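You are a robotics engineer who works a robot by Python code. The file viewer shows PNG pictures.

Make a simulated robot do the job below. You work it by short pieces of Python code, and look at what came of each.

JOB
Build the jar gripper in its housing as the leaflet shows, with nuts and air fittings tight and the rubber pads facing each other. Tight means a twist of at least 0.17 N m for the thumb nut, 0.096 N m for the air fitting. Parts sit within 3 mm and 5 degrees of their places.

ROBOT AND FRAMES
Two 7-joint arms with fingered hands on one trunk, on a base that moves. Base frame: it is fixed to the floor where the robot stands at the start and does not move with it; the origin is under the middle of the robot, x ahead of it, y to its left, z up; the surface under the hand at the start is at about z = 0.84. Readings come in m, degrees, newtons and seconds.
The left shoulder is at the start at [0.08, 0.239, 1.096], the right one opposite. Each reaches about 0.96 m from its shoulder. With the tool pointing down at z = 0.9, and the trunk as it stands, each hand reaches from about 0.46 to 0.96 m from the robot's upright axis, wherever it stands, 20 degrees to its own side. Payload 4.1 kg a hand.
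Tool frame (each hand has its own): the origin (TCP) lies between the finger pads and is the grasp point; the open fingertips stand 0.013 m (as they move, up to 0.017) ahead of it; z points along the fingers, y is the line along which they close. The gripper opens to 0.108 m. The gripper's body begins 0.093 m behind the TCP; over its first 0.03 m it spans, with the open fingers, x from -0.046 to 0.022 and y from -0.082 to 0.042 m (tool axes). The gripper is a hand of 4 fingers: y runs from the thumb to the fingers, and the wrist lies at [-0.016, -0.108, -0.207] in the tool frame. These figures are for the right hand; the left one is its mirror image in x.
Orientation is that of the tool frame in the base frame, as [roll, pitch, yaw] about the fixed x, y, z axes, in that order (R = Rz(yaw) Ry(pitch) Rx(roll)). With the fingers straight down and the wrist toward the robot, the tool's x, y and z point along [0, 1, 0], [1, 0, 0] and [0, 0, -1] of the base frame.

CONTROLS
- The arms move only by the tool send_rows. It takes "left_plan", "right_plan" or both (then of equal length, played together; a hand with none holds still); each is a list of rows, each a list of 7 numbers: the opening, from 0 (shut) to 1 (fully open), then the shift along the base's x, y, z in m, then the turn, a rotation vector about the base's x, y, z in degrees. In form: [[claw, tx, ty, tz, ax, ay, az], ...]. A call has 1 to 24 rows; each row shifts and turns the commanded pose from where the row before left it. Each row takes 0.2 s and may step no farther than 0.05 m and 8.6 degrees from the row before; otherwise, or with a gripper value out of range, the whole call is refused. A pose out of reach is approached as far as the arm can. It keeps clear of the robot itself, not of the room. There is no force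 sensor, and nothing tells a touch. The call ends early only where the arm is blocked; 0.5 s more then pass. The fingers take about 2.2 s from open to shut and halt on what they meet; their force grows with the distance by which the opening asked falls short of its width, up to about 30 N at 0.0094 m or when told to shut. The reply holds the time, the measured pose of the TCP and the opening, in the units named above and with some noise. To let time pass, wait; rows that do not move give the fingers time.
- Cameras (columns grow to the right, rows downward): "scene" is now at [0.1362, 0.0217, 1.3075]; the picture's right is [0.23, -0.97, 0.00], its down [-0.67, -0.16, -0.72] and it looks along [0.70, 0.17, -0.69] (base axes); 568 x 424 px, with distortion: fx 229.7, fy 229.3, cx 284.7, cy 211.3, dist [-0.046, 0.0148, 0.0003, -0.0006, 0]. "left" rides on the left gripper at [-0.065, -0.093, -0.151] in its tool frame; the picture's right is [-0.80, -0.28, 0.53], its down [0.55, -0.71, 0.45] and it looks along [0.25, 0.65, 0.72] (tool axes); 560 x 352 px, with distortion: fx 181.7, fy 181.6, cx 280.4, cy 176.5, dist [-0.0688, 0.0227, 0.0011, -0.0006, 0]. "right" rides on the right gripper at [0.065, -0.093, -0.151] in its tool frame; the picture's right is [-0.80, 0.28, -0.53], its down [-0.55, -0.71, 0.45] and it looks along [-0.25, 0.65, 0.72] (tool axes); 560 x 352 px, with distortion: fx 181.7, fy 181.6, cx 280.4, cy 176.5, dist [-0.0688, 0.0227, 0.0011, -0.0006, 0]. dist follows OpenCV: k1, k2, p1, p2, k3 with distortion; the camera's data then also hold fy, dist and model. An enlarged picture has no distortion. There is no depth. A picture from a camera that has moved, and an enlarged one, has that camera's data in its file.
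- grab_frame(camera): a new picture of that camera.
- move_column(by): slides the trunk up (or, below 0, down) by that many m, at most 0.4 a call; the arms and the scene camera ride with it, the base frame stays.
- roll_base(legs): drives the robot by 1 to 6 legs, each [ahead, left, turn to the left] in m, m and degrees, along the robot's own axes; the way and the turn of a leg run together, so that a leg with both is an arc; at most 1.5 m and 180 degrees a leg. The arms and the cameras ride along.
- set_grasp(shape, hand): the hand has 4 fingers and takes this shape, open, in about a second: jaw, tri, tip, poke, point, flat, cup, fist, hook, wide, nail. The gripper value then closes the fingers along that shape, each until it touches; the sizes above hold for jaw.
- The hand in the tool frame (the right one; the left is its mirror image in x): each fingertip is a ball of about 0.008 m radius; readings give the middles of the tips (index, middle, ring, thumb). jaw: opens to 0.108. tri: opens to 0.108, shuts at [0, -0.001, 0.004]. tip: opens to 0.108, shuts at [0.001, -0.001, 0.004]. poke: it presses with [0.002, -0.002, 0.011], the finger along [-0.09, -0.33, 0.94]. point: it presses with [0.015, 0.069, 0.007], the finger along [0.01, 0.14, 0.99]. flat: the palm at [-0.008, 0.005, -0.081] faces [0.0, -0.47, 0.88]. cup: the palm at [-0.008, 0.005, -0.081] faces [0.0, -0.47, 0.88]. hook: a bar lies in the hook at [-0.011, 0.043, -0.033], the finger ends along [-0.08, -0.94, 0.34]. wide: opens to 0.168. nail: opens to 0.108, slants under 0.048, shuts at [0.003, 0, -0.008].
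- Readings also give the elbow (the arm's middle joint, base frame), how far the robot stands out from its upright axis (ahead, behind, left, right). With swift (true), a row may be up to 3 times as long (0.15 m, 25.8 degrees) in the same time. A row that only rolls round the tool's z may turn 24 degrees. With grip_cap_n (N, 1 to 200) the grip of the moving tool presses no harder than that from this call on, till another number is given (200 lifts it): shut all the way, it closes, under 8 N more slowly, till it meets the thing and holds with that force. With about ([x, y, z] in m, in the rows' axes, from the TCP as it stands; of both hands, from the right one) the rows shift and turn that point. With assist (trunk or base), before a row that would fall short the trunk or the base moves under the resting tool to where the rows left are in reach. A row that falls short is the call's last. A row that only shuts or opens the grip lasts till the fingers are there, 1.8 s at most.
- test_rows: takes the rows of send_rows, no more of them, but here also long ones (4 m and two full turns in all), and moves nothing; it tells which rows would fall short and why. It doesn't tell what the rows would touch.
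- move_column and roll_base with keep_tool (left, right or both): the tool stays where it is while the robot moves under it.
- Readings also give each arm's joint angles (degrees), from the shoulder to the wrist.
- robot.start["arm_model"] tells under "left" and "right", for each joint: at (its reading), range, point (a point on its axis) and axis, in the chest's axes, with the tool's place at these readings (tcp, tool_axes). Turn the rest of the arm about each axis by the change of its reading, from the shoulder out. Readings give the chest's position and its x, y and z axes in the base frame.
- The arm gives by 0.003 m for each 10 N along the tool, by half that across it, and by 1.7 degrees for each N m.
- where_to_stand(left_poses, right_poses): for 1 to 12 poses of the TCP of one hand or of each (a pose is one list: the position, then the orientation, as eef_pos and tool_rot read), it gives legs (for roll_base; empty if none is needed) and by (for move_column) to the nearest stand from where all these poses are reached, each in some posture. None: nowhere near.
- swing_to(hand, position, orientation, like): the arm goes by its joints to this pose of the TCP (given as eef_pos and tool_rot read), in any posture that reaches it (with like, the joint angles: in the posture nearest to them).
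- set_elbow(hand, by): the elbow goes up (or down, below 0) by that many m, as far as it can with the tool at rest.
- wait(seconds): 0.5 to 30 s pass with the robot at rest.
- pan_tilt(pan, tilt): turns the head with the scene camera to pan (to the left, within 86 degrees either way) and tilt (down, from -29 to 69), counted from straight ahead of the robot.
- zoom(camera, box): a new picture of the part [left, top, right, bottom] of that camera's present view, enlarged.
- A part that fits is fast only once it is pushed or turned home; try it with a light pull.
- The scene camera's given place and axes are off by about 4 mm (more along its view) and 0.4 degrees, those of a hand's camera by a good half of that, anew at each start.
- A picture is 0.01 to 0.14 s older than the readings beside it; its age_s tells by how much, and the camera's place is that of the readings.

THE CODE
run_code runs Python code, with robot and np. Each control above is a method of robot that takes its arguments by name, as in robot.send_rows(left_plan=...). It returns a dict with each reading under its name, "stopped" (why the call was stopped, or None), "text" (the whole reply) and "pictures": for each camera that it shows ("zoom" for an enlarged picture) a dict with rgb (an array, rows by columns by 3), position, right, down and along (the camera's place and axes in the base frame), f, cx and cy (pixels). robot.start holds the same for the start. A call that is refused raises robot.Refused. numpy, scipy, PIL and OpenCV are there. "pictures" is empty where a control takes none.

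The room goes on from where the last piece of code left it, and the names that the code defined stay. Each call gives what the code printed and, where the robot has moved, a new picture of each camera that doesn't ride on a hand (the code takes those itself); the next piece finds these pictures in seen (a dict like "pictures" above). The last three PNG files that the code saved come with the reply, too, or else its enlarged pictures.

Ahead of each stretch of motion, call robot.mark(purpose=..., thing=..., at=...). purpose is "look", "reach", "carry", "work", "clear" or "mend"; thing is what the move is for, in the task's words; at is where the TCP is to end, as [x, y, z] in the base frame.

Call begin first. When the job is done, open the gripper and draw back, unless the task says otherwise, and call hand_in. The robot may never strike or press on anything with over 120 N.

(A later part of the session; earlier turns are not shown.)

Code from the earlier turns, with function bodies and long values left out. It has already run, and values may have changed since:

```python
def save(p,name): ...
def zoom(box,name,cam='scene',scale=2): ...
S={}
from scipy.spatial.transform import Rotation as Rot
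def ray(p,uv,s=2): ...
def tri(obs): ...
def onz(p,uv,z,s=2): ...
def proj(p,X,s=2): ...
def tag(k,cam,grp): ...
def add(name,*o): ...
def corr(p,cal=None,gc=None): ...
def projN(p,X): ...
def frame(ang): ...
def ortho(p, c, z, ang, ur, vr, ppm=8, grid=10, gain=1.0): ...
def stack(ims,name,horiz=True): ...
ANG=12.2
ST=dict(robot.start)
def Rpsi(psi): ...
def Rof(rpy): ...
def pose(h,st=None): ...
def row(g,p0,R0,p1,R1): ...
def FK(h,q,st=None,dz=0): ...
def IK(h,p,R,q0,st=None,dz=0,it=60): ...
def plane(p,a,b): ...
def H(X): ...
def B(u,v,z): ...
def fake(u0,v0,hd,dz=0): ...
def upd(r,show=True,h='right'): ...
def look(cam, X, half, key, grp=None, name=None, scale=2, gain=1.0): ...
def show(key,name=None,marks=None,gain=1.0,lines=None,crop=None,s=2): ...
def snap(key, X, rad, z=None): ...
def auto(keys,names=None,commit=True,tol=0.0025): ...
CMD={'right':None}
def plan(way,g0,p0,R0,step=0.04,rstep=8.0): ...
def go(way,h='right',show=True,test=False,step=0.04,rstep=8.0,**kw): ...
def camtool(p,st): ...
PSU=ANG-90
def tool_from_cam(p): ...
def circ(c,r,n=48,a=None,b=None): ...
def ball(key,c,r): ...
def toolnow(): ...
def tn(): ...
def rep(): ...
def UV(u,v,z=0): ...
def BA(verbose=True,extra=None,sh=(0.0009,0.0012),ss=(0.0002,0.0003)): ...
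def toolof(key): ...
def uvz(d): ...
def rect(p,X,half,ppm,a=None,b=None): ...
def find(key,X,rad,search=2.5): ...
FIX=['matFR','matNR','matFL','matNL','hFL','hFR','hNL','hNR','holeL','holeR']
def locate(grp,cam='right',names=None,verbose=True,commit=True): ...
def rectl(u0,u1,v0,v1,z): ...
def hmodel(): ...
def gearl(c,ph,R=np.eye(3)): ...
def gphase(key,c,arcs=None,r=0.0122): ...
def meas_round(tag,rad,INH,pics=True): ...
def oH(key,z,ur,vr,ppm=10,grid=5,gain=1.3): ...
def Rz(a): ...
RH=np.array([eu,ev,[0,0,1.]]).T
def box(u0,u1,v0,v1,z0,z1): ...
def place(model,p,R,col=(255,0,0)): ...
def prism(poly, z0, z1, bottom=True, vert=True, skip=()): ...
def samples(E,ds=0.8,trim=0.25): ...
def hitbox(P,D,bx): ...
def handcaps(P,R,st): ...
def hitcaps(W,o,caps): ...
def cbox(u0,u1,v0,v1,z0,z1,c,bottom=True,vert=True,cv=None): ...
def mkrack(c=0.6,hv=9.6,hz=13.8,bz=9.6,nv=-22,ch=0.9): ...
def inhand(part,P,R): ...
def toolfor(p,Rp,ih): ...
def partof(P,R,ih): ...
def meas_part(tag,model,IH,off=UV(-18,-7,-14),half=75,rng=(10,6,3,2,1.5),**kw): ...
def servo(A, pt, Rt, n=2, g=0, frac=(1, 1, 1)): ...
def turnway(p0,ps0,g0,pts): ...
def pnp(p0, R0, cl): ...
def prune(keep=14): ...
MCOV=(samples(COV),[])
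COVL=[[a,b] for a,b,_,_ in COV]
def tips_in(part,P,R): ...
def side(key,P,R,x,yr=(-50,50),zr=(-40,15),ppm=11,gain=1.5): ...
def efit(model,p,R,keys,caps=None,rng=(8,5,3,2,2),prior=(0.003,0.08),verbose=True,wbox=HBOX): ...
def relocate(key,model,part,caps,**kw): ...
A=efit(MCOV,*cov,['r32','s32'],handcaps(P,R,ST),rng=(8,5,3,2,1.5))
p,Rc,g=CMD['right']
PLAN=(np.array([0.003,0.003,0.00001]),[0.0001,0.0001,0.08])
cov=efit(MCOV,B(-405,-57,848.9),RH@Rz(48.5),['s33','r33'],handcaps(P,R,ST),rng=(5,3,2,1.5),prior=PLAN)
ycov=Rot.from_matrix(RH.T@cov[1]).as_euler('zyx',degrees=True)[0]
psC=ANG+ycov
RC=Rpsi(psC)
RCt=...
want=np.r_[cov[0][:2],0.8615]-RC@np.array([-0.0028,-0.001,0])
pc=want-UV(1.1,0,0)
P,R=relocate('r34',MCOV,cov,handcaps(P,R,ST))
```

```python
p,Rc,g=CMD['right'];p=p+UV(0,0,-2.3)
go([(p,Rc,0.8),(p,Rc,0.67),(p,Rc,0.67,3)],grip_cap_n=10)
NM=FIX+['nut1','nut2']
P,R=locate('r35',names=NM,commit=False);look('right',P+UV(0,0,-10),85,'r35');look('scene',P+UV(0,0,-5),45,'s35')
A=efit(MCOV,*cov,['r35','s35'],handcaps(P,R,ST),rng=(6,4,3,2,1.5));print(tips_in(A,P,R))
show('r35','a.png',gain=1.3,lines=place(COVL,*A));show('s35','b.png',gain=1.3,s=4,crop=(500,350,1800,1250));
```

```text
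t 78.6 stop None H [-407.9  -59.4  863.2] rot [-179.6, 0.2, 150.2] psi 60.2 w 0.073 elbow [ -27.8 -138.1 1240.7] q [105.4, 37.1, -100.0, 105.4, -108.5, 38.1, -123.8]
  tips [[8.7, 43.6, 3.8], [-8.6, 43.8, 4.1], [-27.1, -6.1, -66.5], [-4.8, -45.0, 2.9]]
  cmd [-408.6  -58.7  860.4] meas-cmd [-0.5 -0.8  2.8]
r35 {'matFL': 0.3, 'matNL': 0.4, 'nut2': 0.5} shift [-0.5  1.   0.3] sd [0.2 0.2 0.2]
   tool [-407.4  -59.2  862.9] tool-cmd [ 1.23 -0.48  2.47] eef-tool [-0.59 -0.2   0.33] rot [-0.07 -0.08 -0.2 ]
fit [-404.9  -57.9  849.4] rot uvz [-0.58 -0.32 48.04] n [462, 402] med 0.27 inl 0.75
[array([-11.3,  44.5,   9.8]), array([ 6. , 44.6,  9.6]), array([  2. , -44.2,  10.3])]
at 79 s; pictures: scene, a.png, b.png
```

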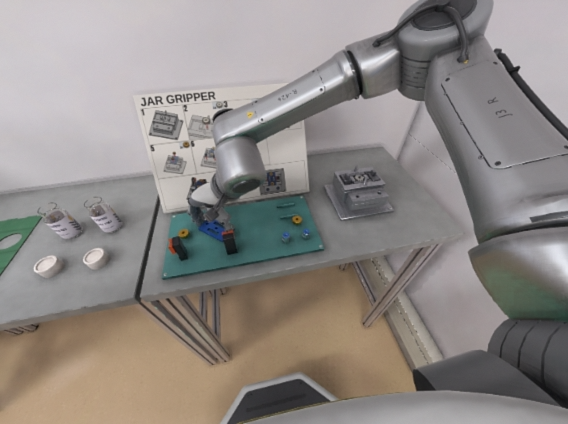

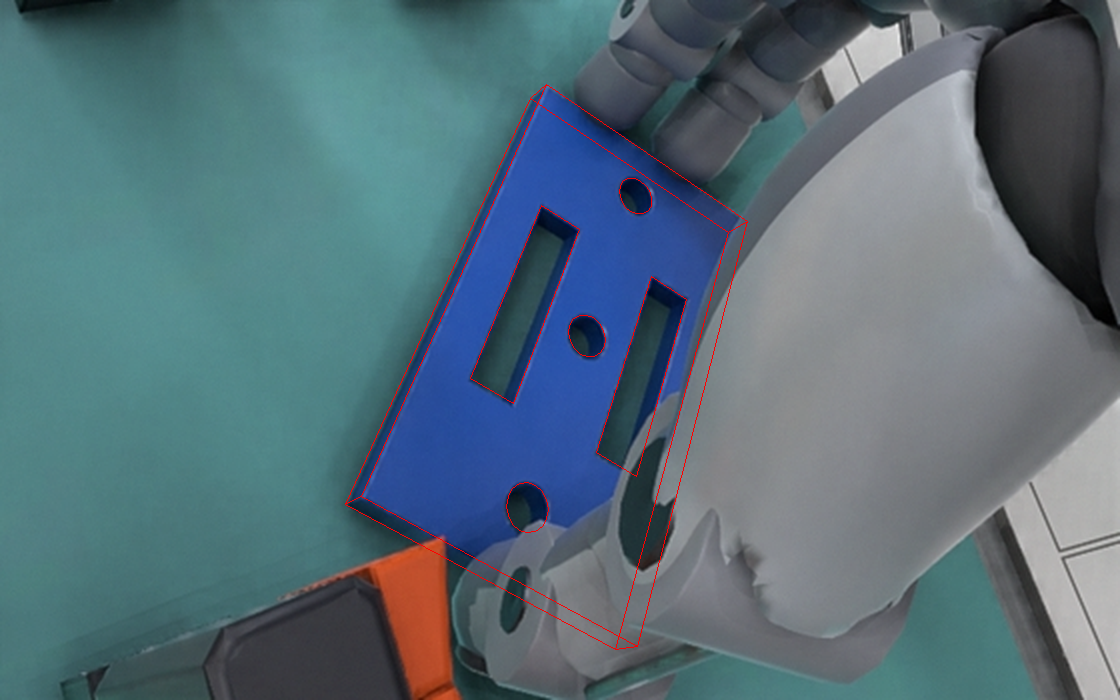

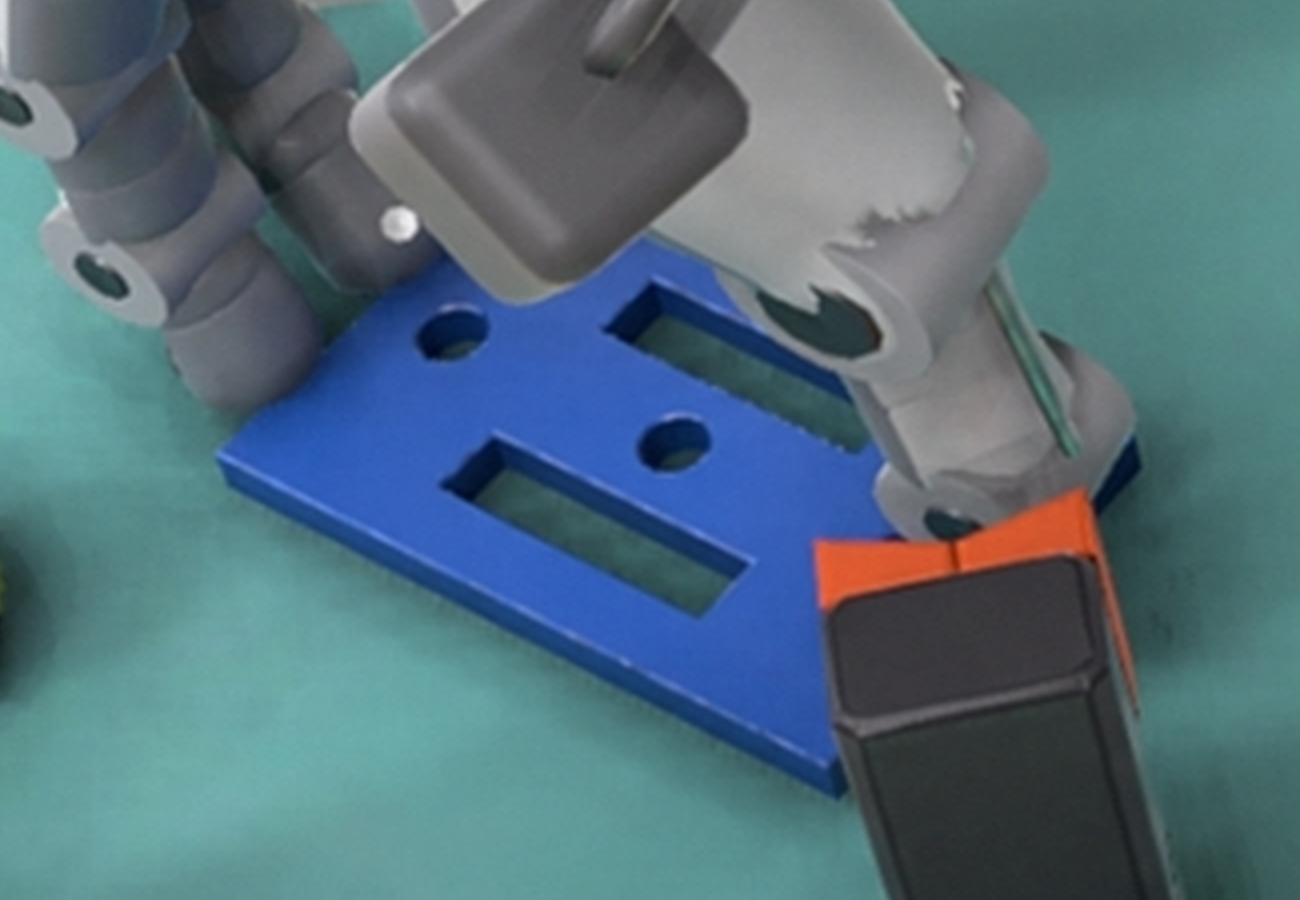

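```python
IH=inhand(A,P,R);p,Rc,g=CMD['right']
go([(p+UV(0,0,6.5),Rc,g,3)])
P,R=locate('r36',names=NM,commit=False);look('right',P+UV(0,0,-10),85,'r36');look('scene',P+UV(0,0,-5),45,'s36')
A=efit(MCOV,*partof(P,R,IH),['r36','s36'],handcaps(P,R,ST),rng=(10,6,4,3,2,1.5));print(tips_in(A,P,R))
show('r36','a.png',gain=1.3,lines=place(COVL,*A));show('s36','b.png',gain=1.3,s=4,crop=(500,350,1800,1250));
```

```text
t 79.7 stop None H [-406.4  -59.6  868.5] rot [-179.7, 0.2, 150.2] psi 60.2 w 0.0725 elbow [ -29.3 -140.1 1244.8] q [105.9, 37.6, -99.8, 105.6, -107.7, 38.2, -124.5]
  tips [[8.7, 43.6, 3.8], [-8.6, 43.8, 4.1], [-27.1, -7.0, -59.8], [-5.6, -44.6, 2.8]]
  cmd [-408.6  -58.7  866.9] meas-cmd [-0.4 -2.4  1.6]
r36 {'matFL': 0.6, 'matNL': 0.5, 'nut2': 0.3} shift [-1.3  0.9  0. ] sd [0.2 0.2 0.2]
   tool [-406.2  -59.2  868.4] tool-cmd [ 2.37 -0.54  1.53] eef-tool [-0.14 -0.38  0.07] rot [-0.12 -0.08 -0.21]
fit [-403.5  -58.7  849.5] rot uvz [-0.6  -0.32 47.94] n [531, 475] med 0.26 inl 0.74
[array([-11. ,  45.1,  15.3]), array([ 6.3, 45.3, 15.1]), array([  3.3, -43.1,  15.9])]
at 80 s; pictures: scene, a.png, b.png
```

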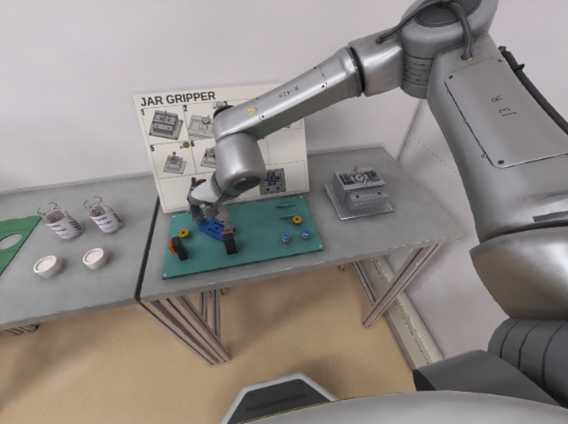

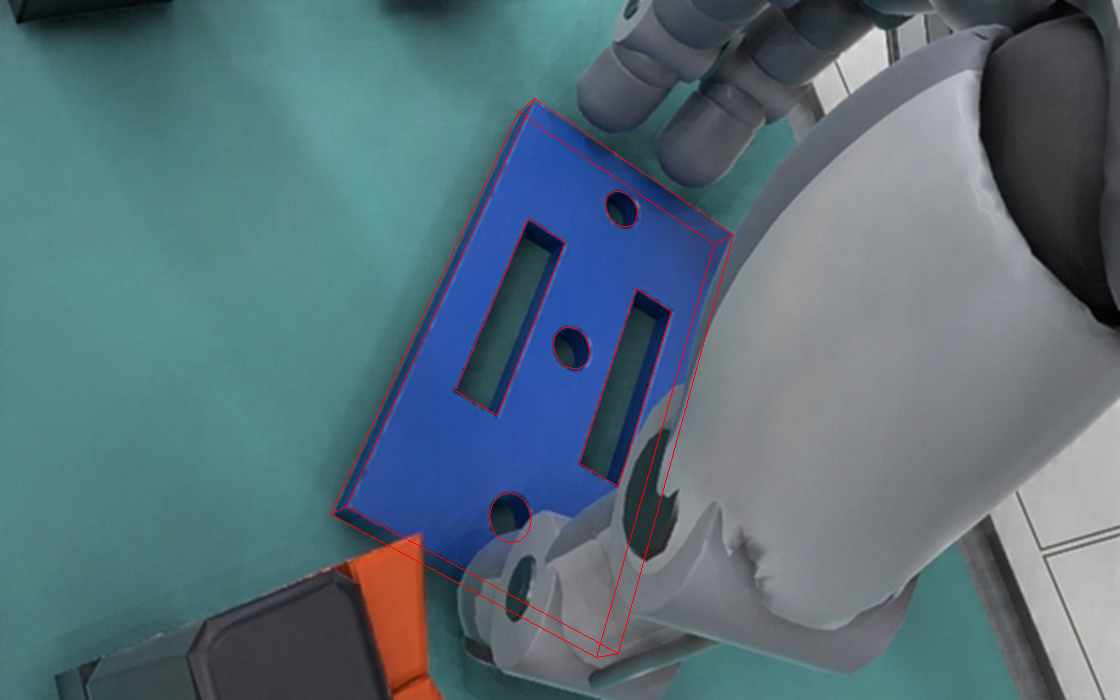

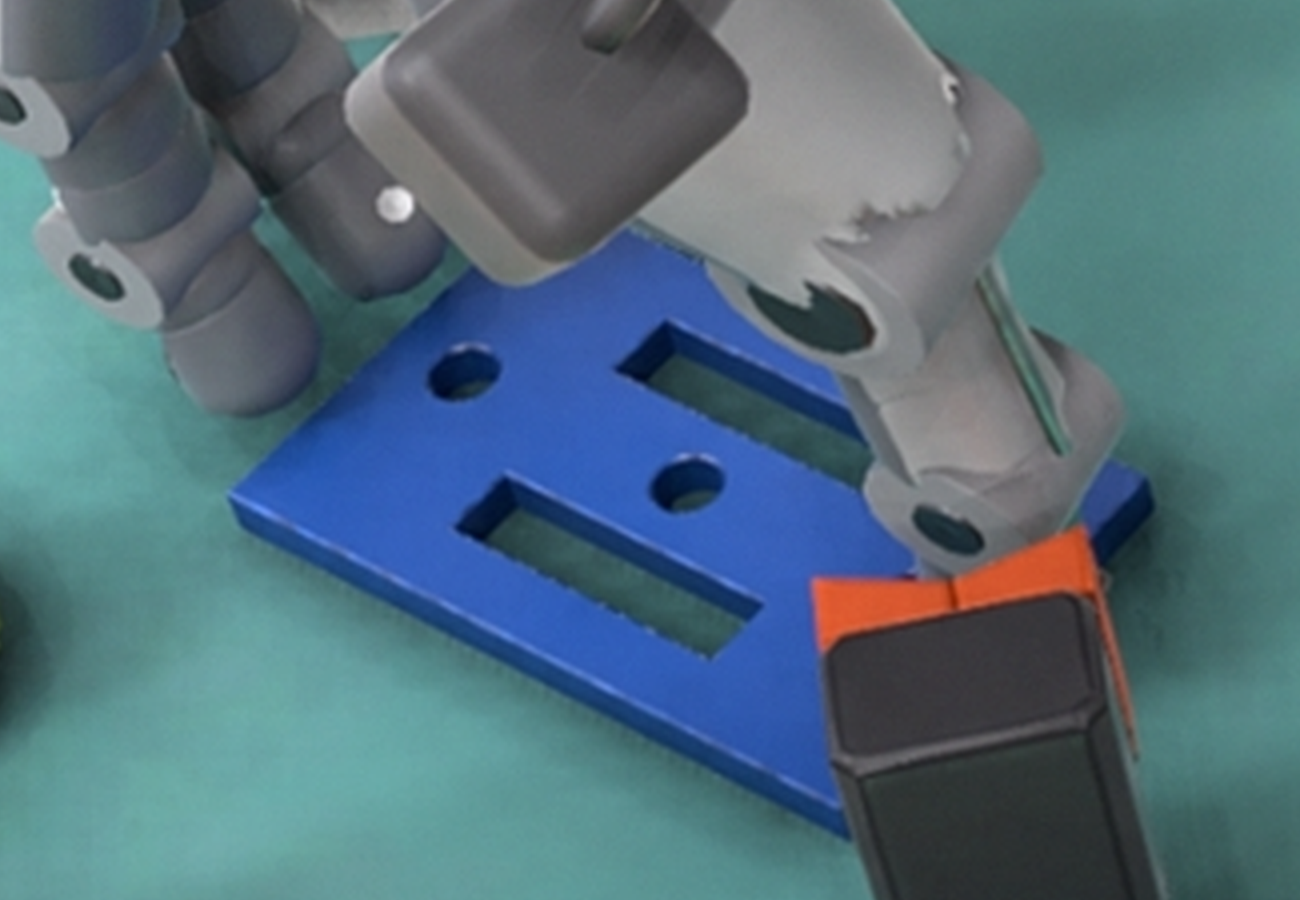

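```python
print('mat near edge',[H(onz(corr(S['m1']),uv,0.8489)) for uv in ((95,753),(1130,771))],'table',H(tri([(corr(S['m2']),(1079,817)),(corr(S['lm2']),(1079,817))])[0]) if 0 else '',[H(onz(corr(S['m1']),(111,779),z)) for z in (0.842,0.841,0.840)])
robot.mark(purpose='mend',thing='cover plate, slide it to the edge of the mat',at=B(-431,-158,863).round(4).tolist())
p,Rc,g=CMD['right']
p=p+UV(0,0,-5.2)+Rc[:,1]*-0.0005
go([(CMD['right'][0]+UV(0,0,-1),Rc,0.79),(p,Rc,0.79),(p,Rc,0.705),(p,Rc,0.705)],show=False)
def drag(c,yaw,n=1):
    D=Rz(yaw-48.0);off=p-np.r_[B(-403.5,-58.7,0)[:2],p[2]]
    return (np.r_[B(c[0],c[1],0)[:2],p[2]]+D@off,D@Rc,0.705,n)
go([drag((-413,-50.5),44,2),drag((-420,-44),32,2),drag((-424,-41),14,3),drag((-425,-41),-3.5,3)],rstep=7)
P,R=locate('r37',names=NM,commit=False);look('right',P+UV(0,0,-10),85,'r37');look('scene',P+UV(0,-20,-5),47,'s37')
g0=partof(P,R,IH)
A=efit(MCOV,np.r_[g0[0][:2],0.8489],RH@Rz(-3.5),['r37','s37'],handcaps(P,R,ST),rng=(14,10,6,4,3,2,1.5),prior=PLAN);print(tips_in(A,P,R))
show('r37','a.png',gain=1.3,lines=place(COVL,*A));show('s37','b.png',gain=1.3,lines=place(COVL,*A));
```

```text
mat near edge [array([-524.3, -169.8,  848.9]), array([-323.3, -169.7,  848.9])] table  [array([-523.4, -170.9,  842. ]), array([-524.1, -170.1,  841. ]), array([-524.8, -169.4,  840. ])]
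t 84.3 stop None H [-426.8  -38.4  864.6] rot [-179.8, 0.1, 98.6] psi 8.6 w 0.0779 elbow [-125.1 -130.6 1241.2] q [109.3, 22.8, -97.2, 98.0, -110.7, 72.2, -72.0]
  tips [[8.9, 45.8, 3.2], [-9.2, 45.5, 3.8], [-27.5, -8.5, -60.5], [-5.1, -45.2, 2.9]]
  cmd [-428.2  -37.5  861.7] meas-cmd [-0.6 -1.5  2.9]
r37 {'matFL': 0.4, 'hNL': 1.0, 'nut1': 0.9, 'nut2': 0.1} shift [-0.2 -0.2  1.2] sd [0.2 0.2 0.2]
   tool [-426.1  -38.8  863.7] tool-cmd [ 2.09 -1.32  1.95] eef-tool [-0.74  0.43  0.95] rot [-0.04 -0.11 -0.28]
fit [-424.   -39.   848.9] rot uvz [-0.   -0.    2.28] n [482, 241] med 0.27 inl 0.78
[array([-6.2, 46.7, 11.4]), array([11.8, 44.5, 10.8]), array([ -1.7, -45.3,  12. ])]
at 84 s; pictures: scene, a.png, b.png
```

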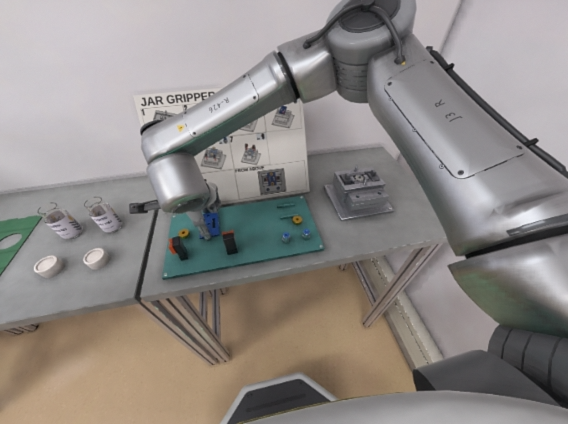

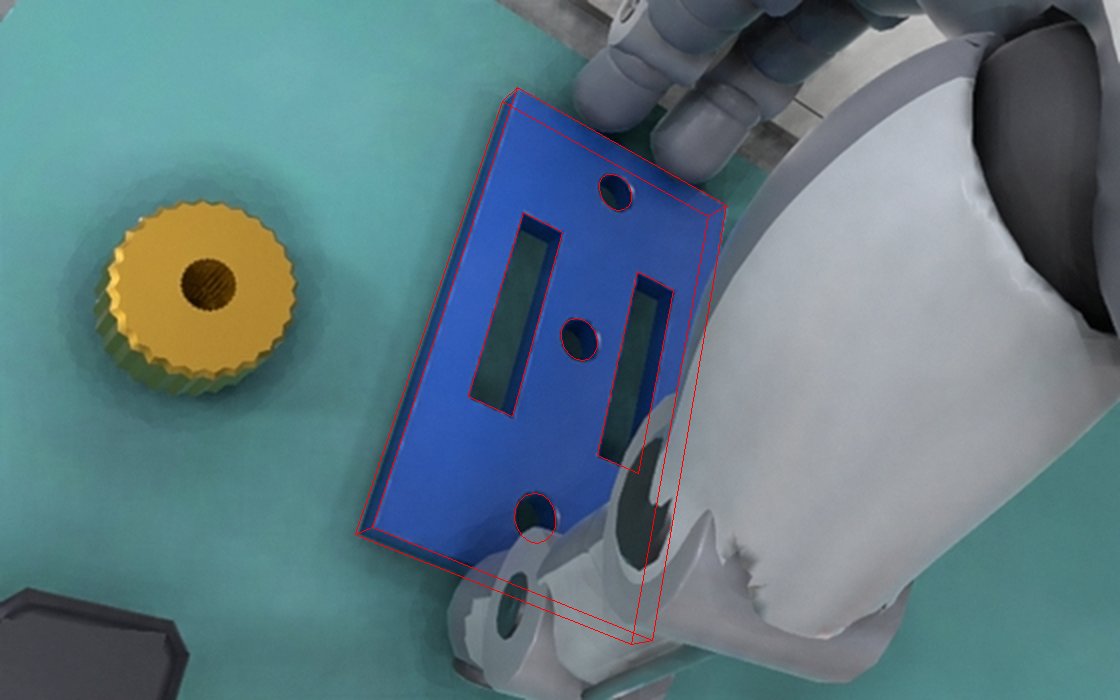

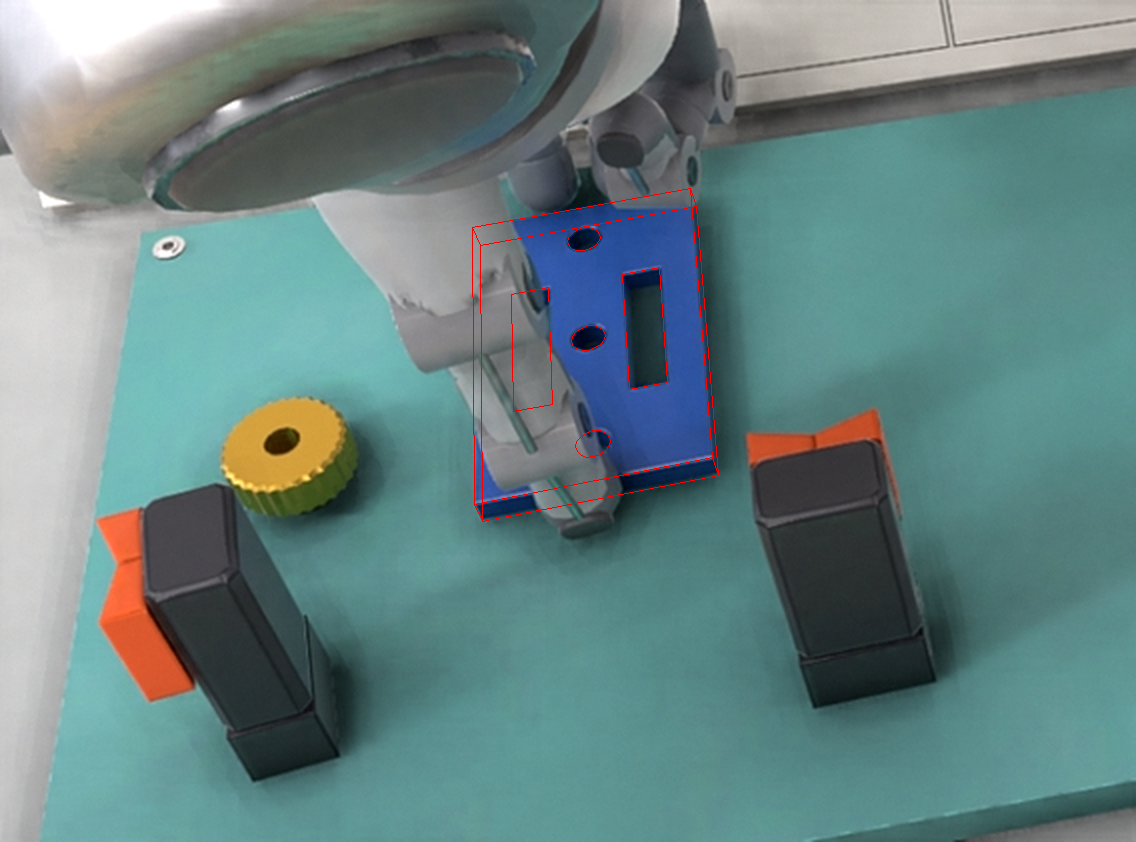

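```python
p,Rc,g=CMD['right'];IH=inhand(A,P,R)
go([(p+UV(-1.5,-10,-0.7),Rc,g),(p+UV(-7,-55,-0.7),Rc,g,3)])
P,R=locate('r38',names=NM,commit=False);look('right',P+UV(0,0,-10),85,'r38');look('scene',P+UV(0,-10,5),47,'s38')
g0=partof(P,R,IH)
A=efit(MCOV,np.r_[g0[0][:2],0.8489],RH@Rz(-1),['r38','s38'],handcaps(P,R,ST),rng=(14,10,6,4,3,2,1.5),prior=PLAN);print(tips_in(A,P,R))
print('ring tip',H(P+R@np.array(ST['right_fingertips'][2])))
show('r38','a.png',gain=1.3,lines=place(COVL,*A));show('s38','b.png',gain=1.3,lines=place(COVL,*A));
```

```text
t 85.5 stop None H [-433.2  -93.   863.9] rot [-179.9, 0.1, 98.7] psi 8.7 w 0.0771 elbow [-149.4 -136.1 1249.6] q [111.2, 20.3, -95.9, 105.0, -110.7, 76.5, -63.6]
  tips [[8.9, 45.8, 3.2], [-9.4, 44.2, 3.6], [-27.5, -8.5, -60.5], [-5.1, -45.2, 2.9]]
  cmd [-435.2  -92.5  861. ] meas-cmd [-0.  -2.   2.9]
r38 {'matFL': 0.9, 'matNL': 0.1, 'nut2': 0.5} shift [-0.1 -0.2  0.4] sd [0.2 0.2 0.1]
   tool [-433.6  -94.   864.1] tool-cmd [ 1.58 -1.47  3.09] eef-tool [ 0.39  1.   -0.19] rot [-0.06 -0.24 -0.11]
fit [-431.2  -94.4  848.9] rot uvz [-0.    0.    1.28] n [459, 245] med 0.26 inl 0.83
[array([-7.4, 46.8, 11.9]), array([10.7, 43.7, 11.6]), array([ -1. , -45. ,  12.4])]
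ring tip [-406.8 -104.1  924.6]
at 85 s; pictures: scene, a.png, b.png
```

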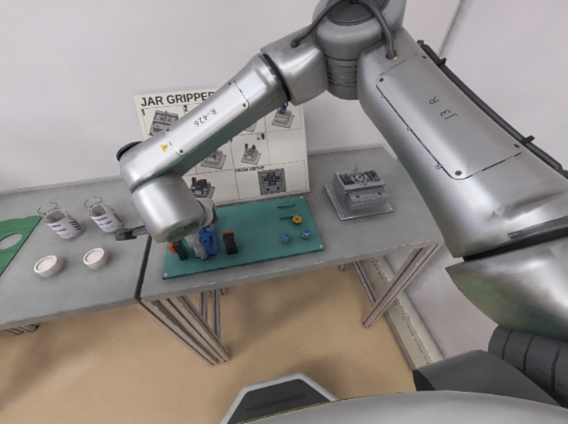

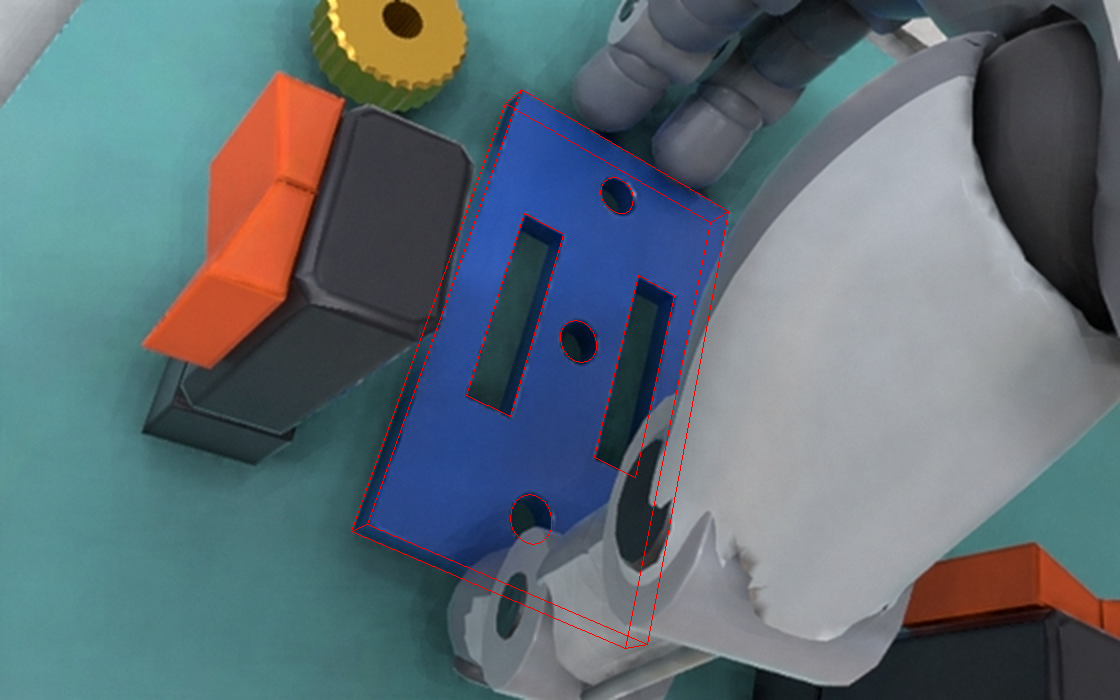

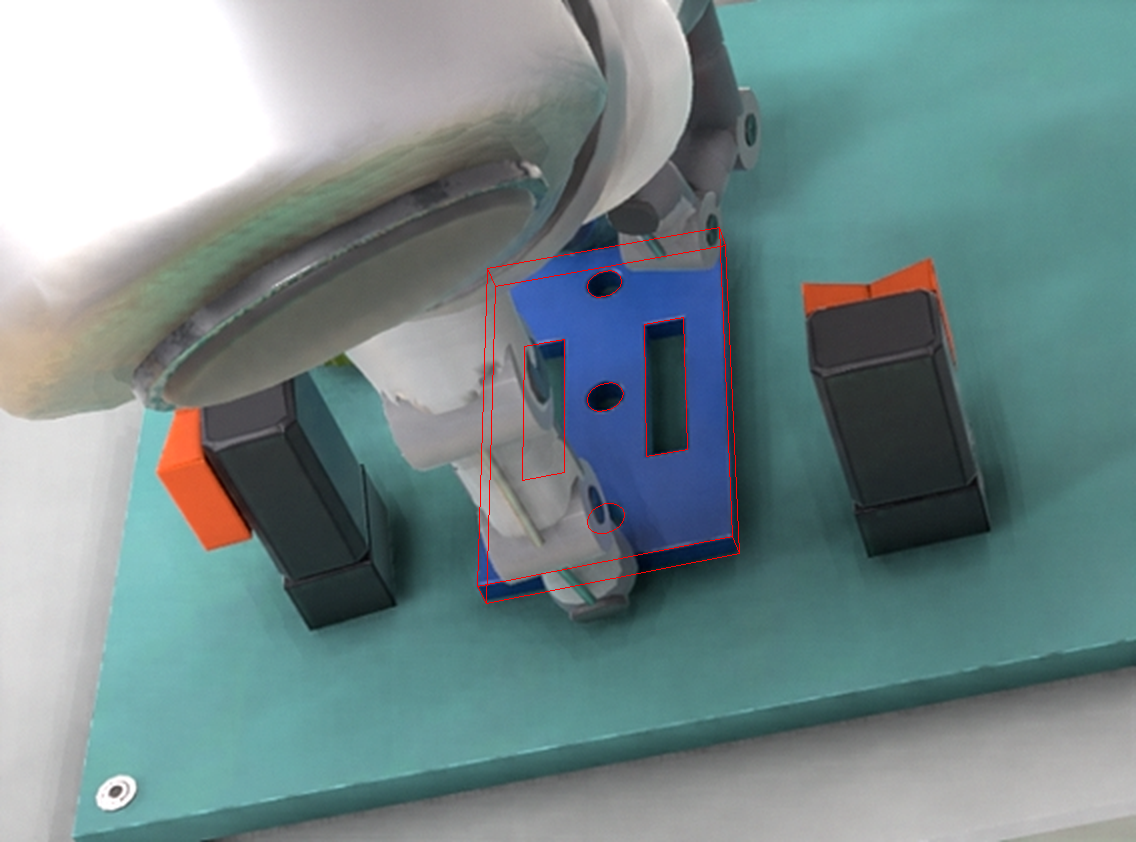

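```python
p,Rc,g=CMD['right'];IH=inhand(A,P,R)
go([(p+UV(-2,-25,0),Rc,g,2),(p+UV(-2,-60,0),Rc,g,2),(p+UV(-2,-66,0),Rc,g,1)])
P,R=locate('r39',names=NM,commit=False);look('right',P+UV(0,0,-10),85,'r39');look('scene',P+UV(0,-10,5),47,'s39')
g0=partof(P,R,IH)
A=efit(MCOV,np.r_[g0[0][:2],0.8489],RH@Rz(1),['r39','s39'],handcaps(P,R,ST),rng=(14,10,6,4,3,2,1.5),prior=PLAN);print(tips_in(A,P,R))
show('r39','a.png',gain=1.3,lines=place(COVL,*A));show('s39','b.png',gain=1.3,lines=place(COVL,*A));
```

```text
t 86.9 stop None H [-435.5 -158.9  863.1] rot [-179.9, 0.1, 98.7] psi 8.7 w 0.0789 elbow [-178.1 -145.6 1256.7] q [113.7, 16.4, -94.2, 112.7, -109.5, 81.0, -53.0]
  tips [[8.9, 45.8, 3.2], [-8.6, 45.8, 4.1], [-27.5, -8.5, -60.5], [-4.8, -46.4, 3.5]]
  cmd [-437.2 -158.5  861. ] meas-cmd [-0.  -1.7  2.1]
r39 {'matNR': 0.3, 'matFL': 0.9, 'matNL': 0.4} shift [-0.2  0.2  0.7] sd [0.3 0.2 0.2]
   tool [-435.2 -159.6  862.9] tool-cmd [ 1.97 -1.04  1.88] eef-tool [-0.28  0.66  0.22] rot [-0.03 -0.22 -0.08]
fit [-433.8 -159.7  848.9] rot uvz [-0.    0.    0.78] n [492, 278] med 0.26 inl 0.79
[array([-6.9, 46.5, 10.7]), array([10.6, 45.2,  9.8]), array([ -0. , -46.5,  10.6])]
at 87 s; pictures: scene, a.png, b.png
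```

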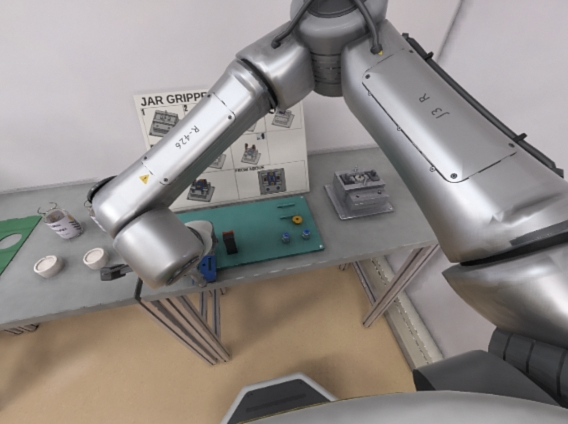

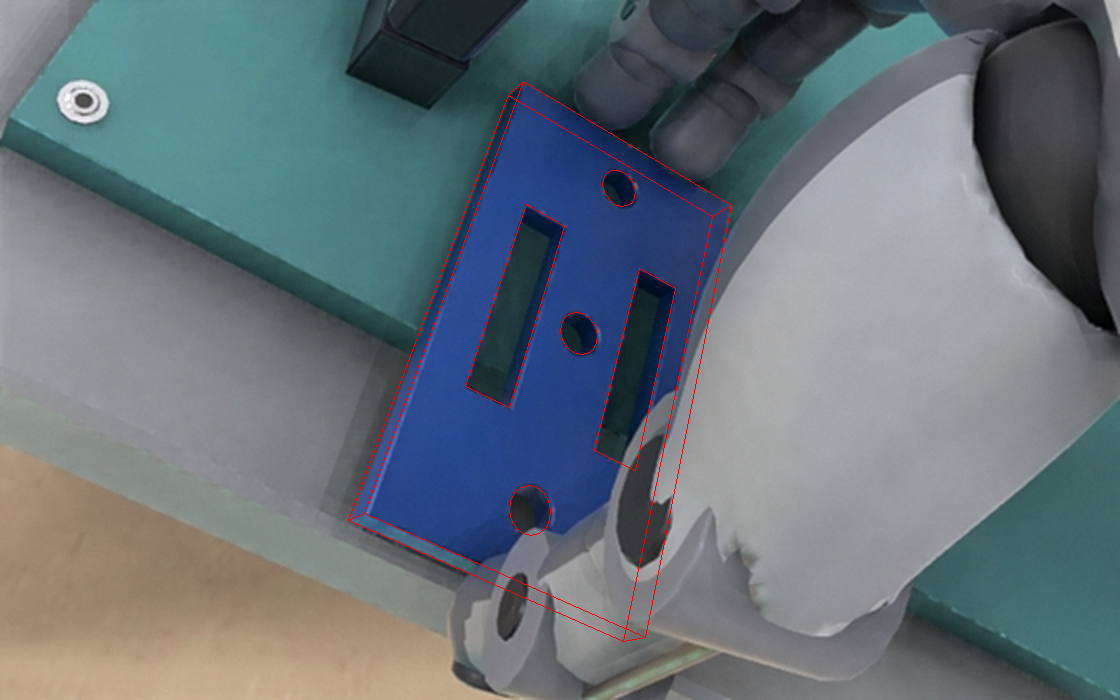

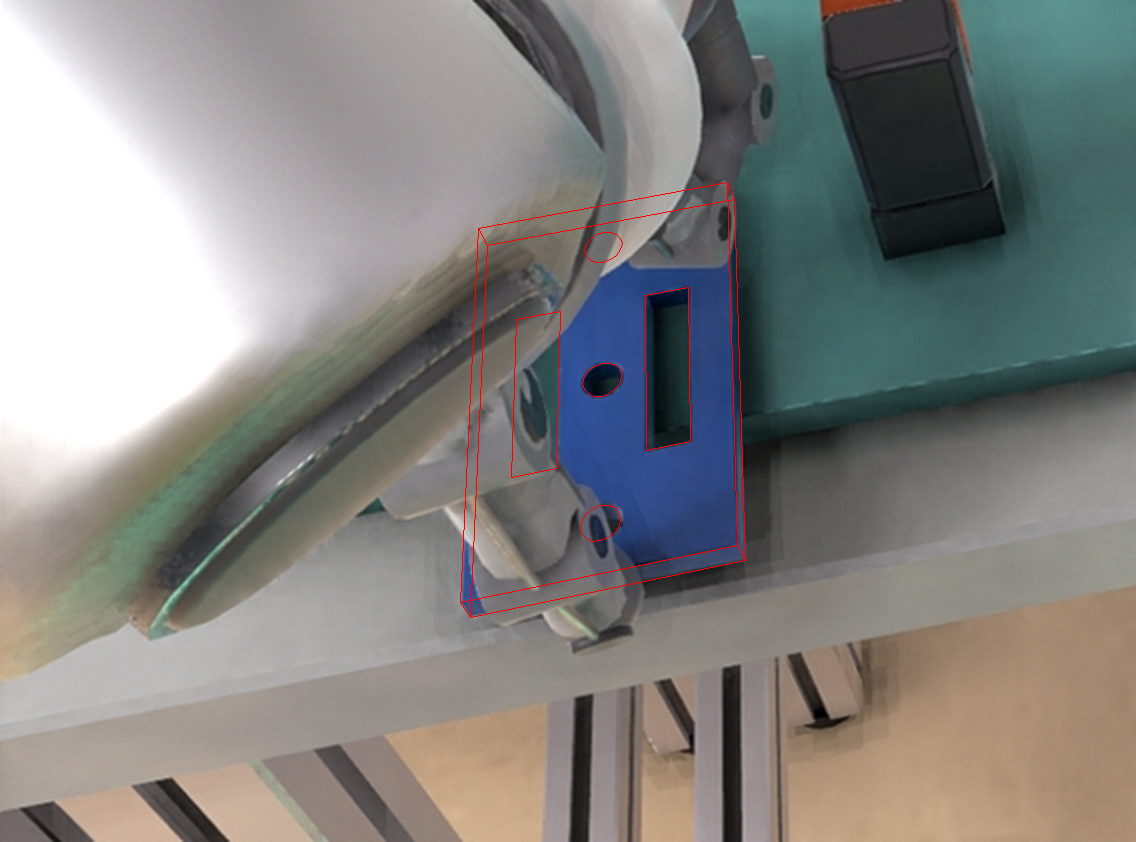

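```python
cov=A
ycov=Rot.from_matrix(RH.T@cov[1]).as_euler('zyx',degrees=True)[0]
psW=PSU+ycov;RW=Rpsi(psW)
want=cov[0]+cov[1]@np.array([0.0005,-0.0268,0]);want[2]=0.8489+0.0072;print(H(want))
p,Rc,g=CMD['right']
wayW=[(p+UV(0,0,1),Rc,0.8),(p+UV(0,-3,16),Rc,0.8),(B(-436,-194,884),Rpsi(-5),0.62),(B(-436,-194,884),Rpsi(-50),0.6),(want+UV(-1,0,18),RW,0.6),(want+UV(-1,1,3),RW,0.58,2)]
go(wayW,test=True,rstep=8.4)
q=np.array(ST['right_joint angles'])
for w in wayW:
    q,e,pts=IK('right',w[0],w[1],q,it=200);print(q.round(0),round(e,4),H(pts[3]),H(pts[5]))
print(H(ST['left_eef_pos']),H(ST['left_elbow']))
```

```text
[-433.  -186.5  856.1]
16 every row is in reach
right fingertips at the last pose, as now bent (base frame): [[0.416, 0.277, 0.856], [0.399, 0.273, 0.856], [0.369, 0.321, 0.921], [0.382, 0.364, 0.858]]
[ 113.   16.  -94.  111. -110.   80.  -54.] 0.0001 [-178.1 -144.9 1252.7] [-427.1 -266.4 1069.5]
[ 114.   17.  -93.  112. -108.   81.  -55.] 0.0 [-174.8 -148.2 1263. ] [-427.2 -269.4 1084.5]
[ 116.   12.  -91.  111. -101.   89.  -41.] 0.0001 [-207.9 -156.2 1261.4] [-452.4 -302.2 1091. ]
[113.   6. -92.  94. -81. 102. -13.] 0.0 [-239.2 -154.7 1225.5] [-524.1 -258.9 1090.9]
[108.   5. -94.  84. -71. 104.   3.] 0.0001 [-236.  -145.9 1196.3] [-542.  -204.3 1081.1]
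[107.   5. -95.  84. -71. 103.   3.] 0.0 [-238.1 -144.8 1186.9] [-541.9 -203.3 1066. ]
[-767.1  -74.5 1100.1] [-946.1 -423.9 1122.7]
at 87 s; pictures: scene
```

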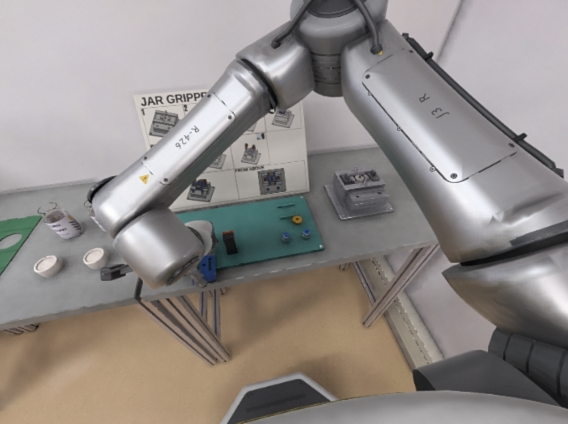

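```python
robot.mark(purpose='reach',thing='cover plate, by its overhanging end',at=want.round(4).tolist())
wayW[-1]=(want+UV(-1,1,0),RW,0.58,2)
go(wayW,rstep=8.4)
P,R=locate('r40',names=NM,commit=False);look('right',P+UV(0,20,-5),75,'r40');look('scene',P+UV(0,15,0),47,'s40')
A=efit(MCOV,*cov,['r40','s40'],handcaps(P,R,ST),rng=(8,6,4,3,2,1.5),prior=PLAN);print(tips_in(A,P,R))
show('r40','a.png',gain=1.3,lines=place(COVL,*A));show('s40','b.png',gain=1.3,lines=place(COVL,*A));
```

```text
t 90.6 stop None H [-432.3 -186.2  858.8] rot [180.0, 0.2, 12.8] psi -77.2 w 0.0622 elbow [-243.5 -152.7 1216.5] q [112.1, 4.9, -99.9, 85.4, -66.2, 97.7, 2.4]
  tips [[8.7, 39.6, 3.8], [-9.3, 39.2, 3.4], [-27.4, -8.1, -60.2], [-3.9, -39.2, 3.6]]
  cmd [-434.  -185.5  856.1] meas-cmd [-0.3 -1.8  2.7]
r40 {'matFR': 0.6, 'matNR': 0.1, 'matNL': 1.8, 'hFL': 0.4, 'hNL': 0.9, 'hNR': 0.8, 'holeL': 0.8, 'holeR': 0.7, 'nut1': 1.0, 'nut2': 1.9} shift [-0.4 -0.1  1.3] sd [0.2 0.1 0.1]
   tool [-432.5 -186.4  858.4] tool-cmd [ 1.49 -0.89  2.26] eef-tool [0.18 0.2  0.44] rot [ 0.01  0.06 -0.14]
fit [-433.3 -160.   848.9] rot uvz [-0.   -0.    0.47] n [534, 49] med 0.26 inl 0.78
[array([ 40.2, -17.6,   5.6]), array([ 39.9, -35.6,   6.1]), array([-38.5, -30.4,   5.9])]
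at 91 s; pictures: scene, a.png, b.png
```

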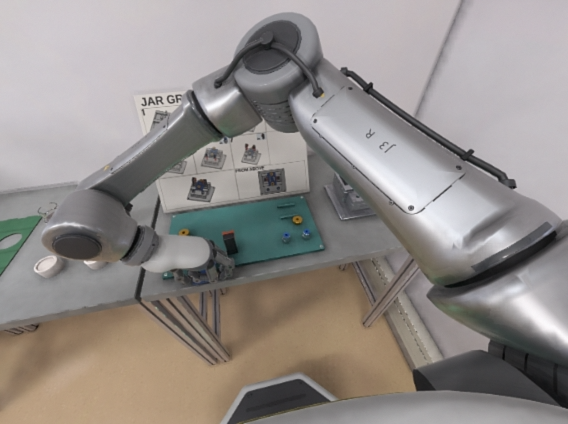

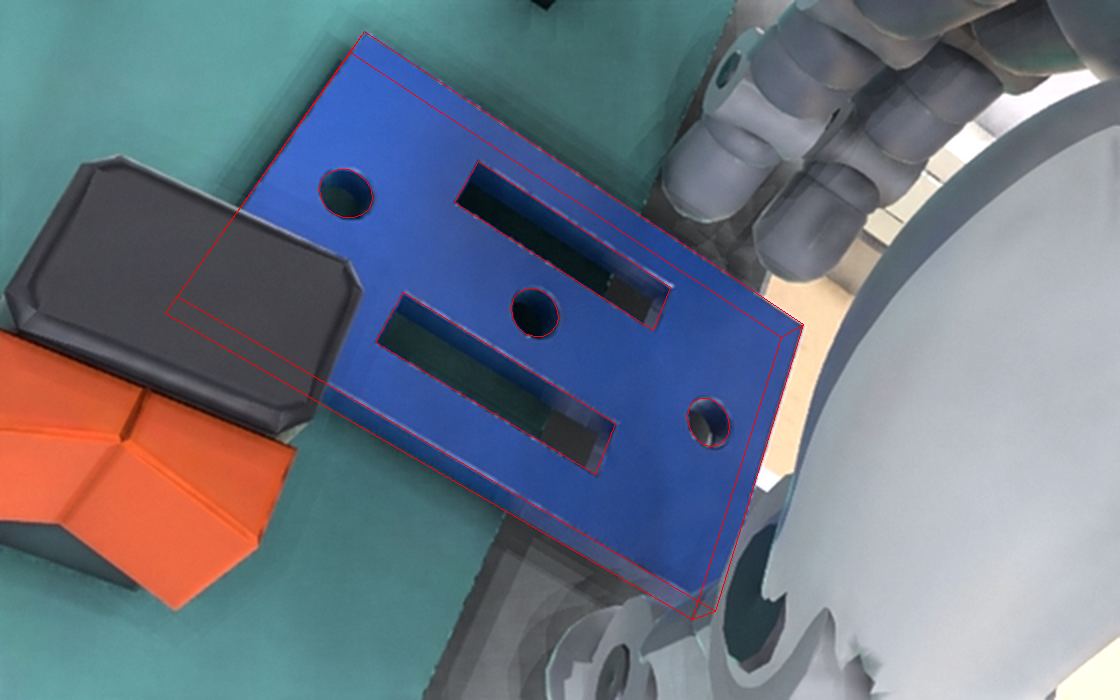

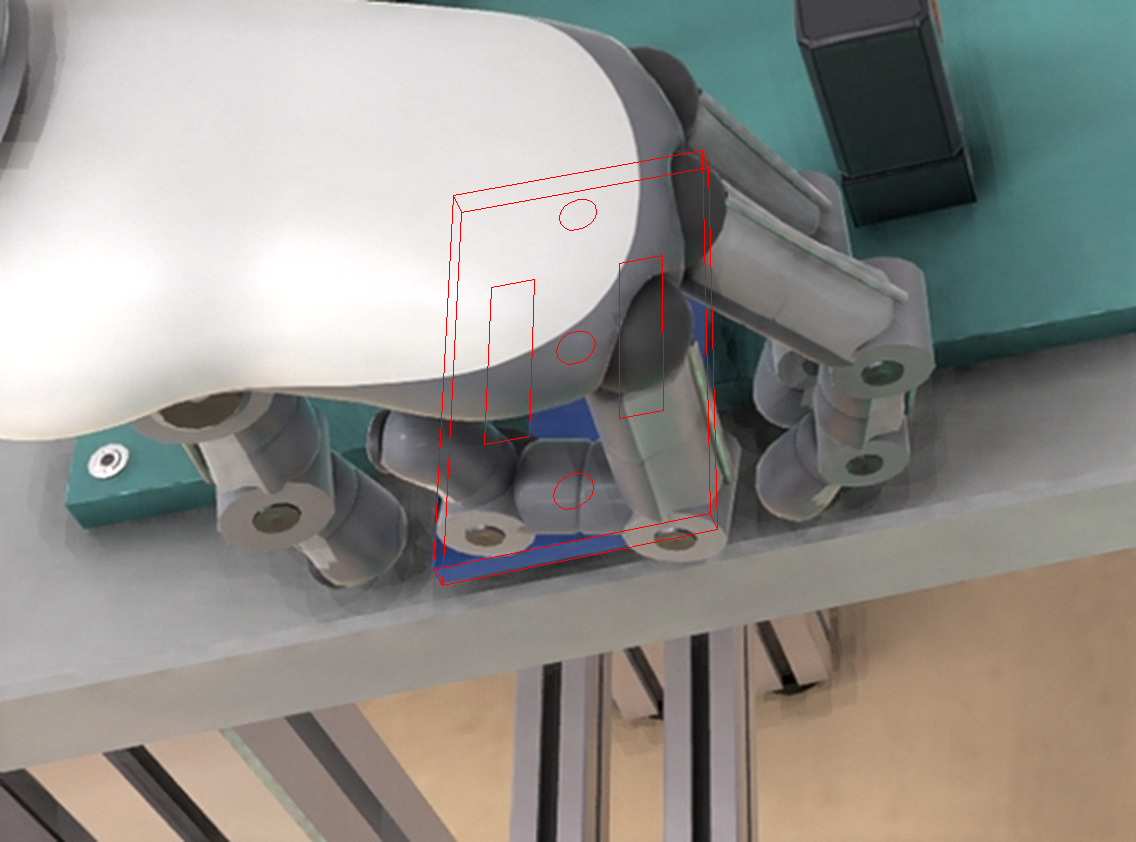

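```python
cov=A;p,Rc,g=CMD['right'];p=p+UV(-0.5,-0.3,-2.6)
go([(p,Rc,0.56),(p,Rc,0.0),(p,Rc,0.0,2)],grip_cap_n=20)
P,R=locate('r41',names=NM,commit=False);look('right',P+UV(0,20,-5),75,'r41')
A=efit(MCOV,*cov,['r41'],handcaps(P,R,ST),rng=(8,6,4,3,2,1.5),prior=(np.array([0.002,0.002,0.0005]),0.03));print(tips_in(A,P,R));IH=inhand(A,P,R)
robot.mark(purpose='carry',thing='cover plate onto the studs',at=B(0,-27,922).round(4).tolist())
go([(p+UV(0,0,4),Rc,0),(p+UV(0,0,14),Rc,0,2)])
P,R=locate('r42',names=NM,commit=False);look('right',P+UV(0,20,-5),75,'r42')
A=efit(MCOV,*partof(P,R,IH),['r42'],handcaps(P,R,ST),rng=(12,8,6,4,3,2,1.5),prior=(0.002,0.05));print(tips_in(A,P,R))
show('r41','a.png',gain=1.3);show('r42','b.png',gain=1.3,lines=place(COVL,*A));
```

```text
t 92.5 stop None H [-432.9 -186.5  855.8] rot [180.0, 0.2, 12.8] psi -77.2 w 0.04 elbow [-244.9 -154.7 1213.2] q [112.0, 4.5, -100.0, 85.1, -66.3, 97.5, 2.4]
  tips [[10.3, 28.2, 4.4], [-10.3, 28.4, 5.7], [-27.1, -7.7, -65.0], [-3.6, -30.5, 3.1]]
  cmd [-434.5 -185.8  853.5] meas-cmd [-0.3 -1.7  2.3]
r41 {'matFR': 0.4, 'matNR': 1.0, 'matNL': 0.5, 'hFL': 0.5, 'hNR': 0.3, 'holeL': 0.6, 'holeR': 0.8, 'nut1': 0.6, 'nut2': 0.3} shift [-0.1 -0.1  0.1] sd [0.1 0.1 0.1]
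   tool [-433.7 -187.   855.6] tool-cmd [ 0.75 -1.16  2.11] eef-tool [0.85 0.48 0.19] rot [ 0.02  0.06 -0.14]
fit [-434.5 -160.   848.7] rot uvz [-0.13 -0.06  0.5 ] n [460] med 0.25 inl 0.85
[array([ 28.7, -16.6,   2.4]), array([ 28.9, -37.2,   1.1]), array([-30. , -30.7,   3.8])]
t 93.6 stop None H [-432.5 -186.3  869.5] rot [-179.9, 0.2, 12.8] psi -77.2 w 0.04 elbow [-243.  -153.6 1223.8] q [113.0, 5.5, -99.1, 85.7, -65.6, 98.4, 2.2]
  tips [[9.0, 27.9, 3.9], [-9.0, 27.9, 3.9], [-26.9, -4.3, -70.8], [-3.6, -30.5, 3.1]]
  cmd [-434.5 -185.8  867.5] meas-cmd [-0.1 -2.   2. ]
r42 {'matFR': 1.0, 'matNR': 0.9, 'matNL': 0.5, 'hFL': 0.3, 'hNL': 0.9, 'hNR': 0.4, 'holeL': 0.5, 'holeR': 0.7, 'nut1': 0.7, 'nut2': 0.7} shift [0.7 0.  0.5] sd [0.2 0.1 0.1]
   tool [-432.9 -187.1  869.5] tool-cmd [ 1.57 -1.29  2.04] eef-tool [ 0.37  0.74 -0.04] rot [ 0.03  0.14 -0.14]
fit [-433.9 -160.3  861.8] rot uvz [-1.11 -0.49  0.53] n [474] med 0.25 inl 0.85
[array([ 28.6, -17.9,   3.2]), array([ 28.7, -35.9,   2.9]), array([-29.7, -30.6,   4.3])]
at 94 s; pictures: scene, a.png, b.png
```

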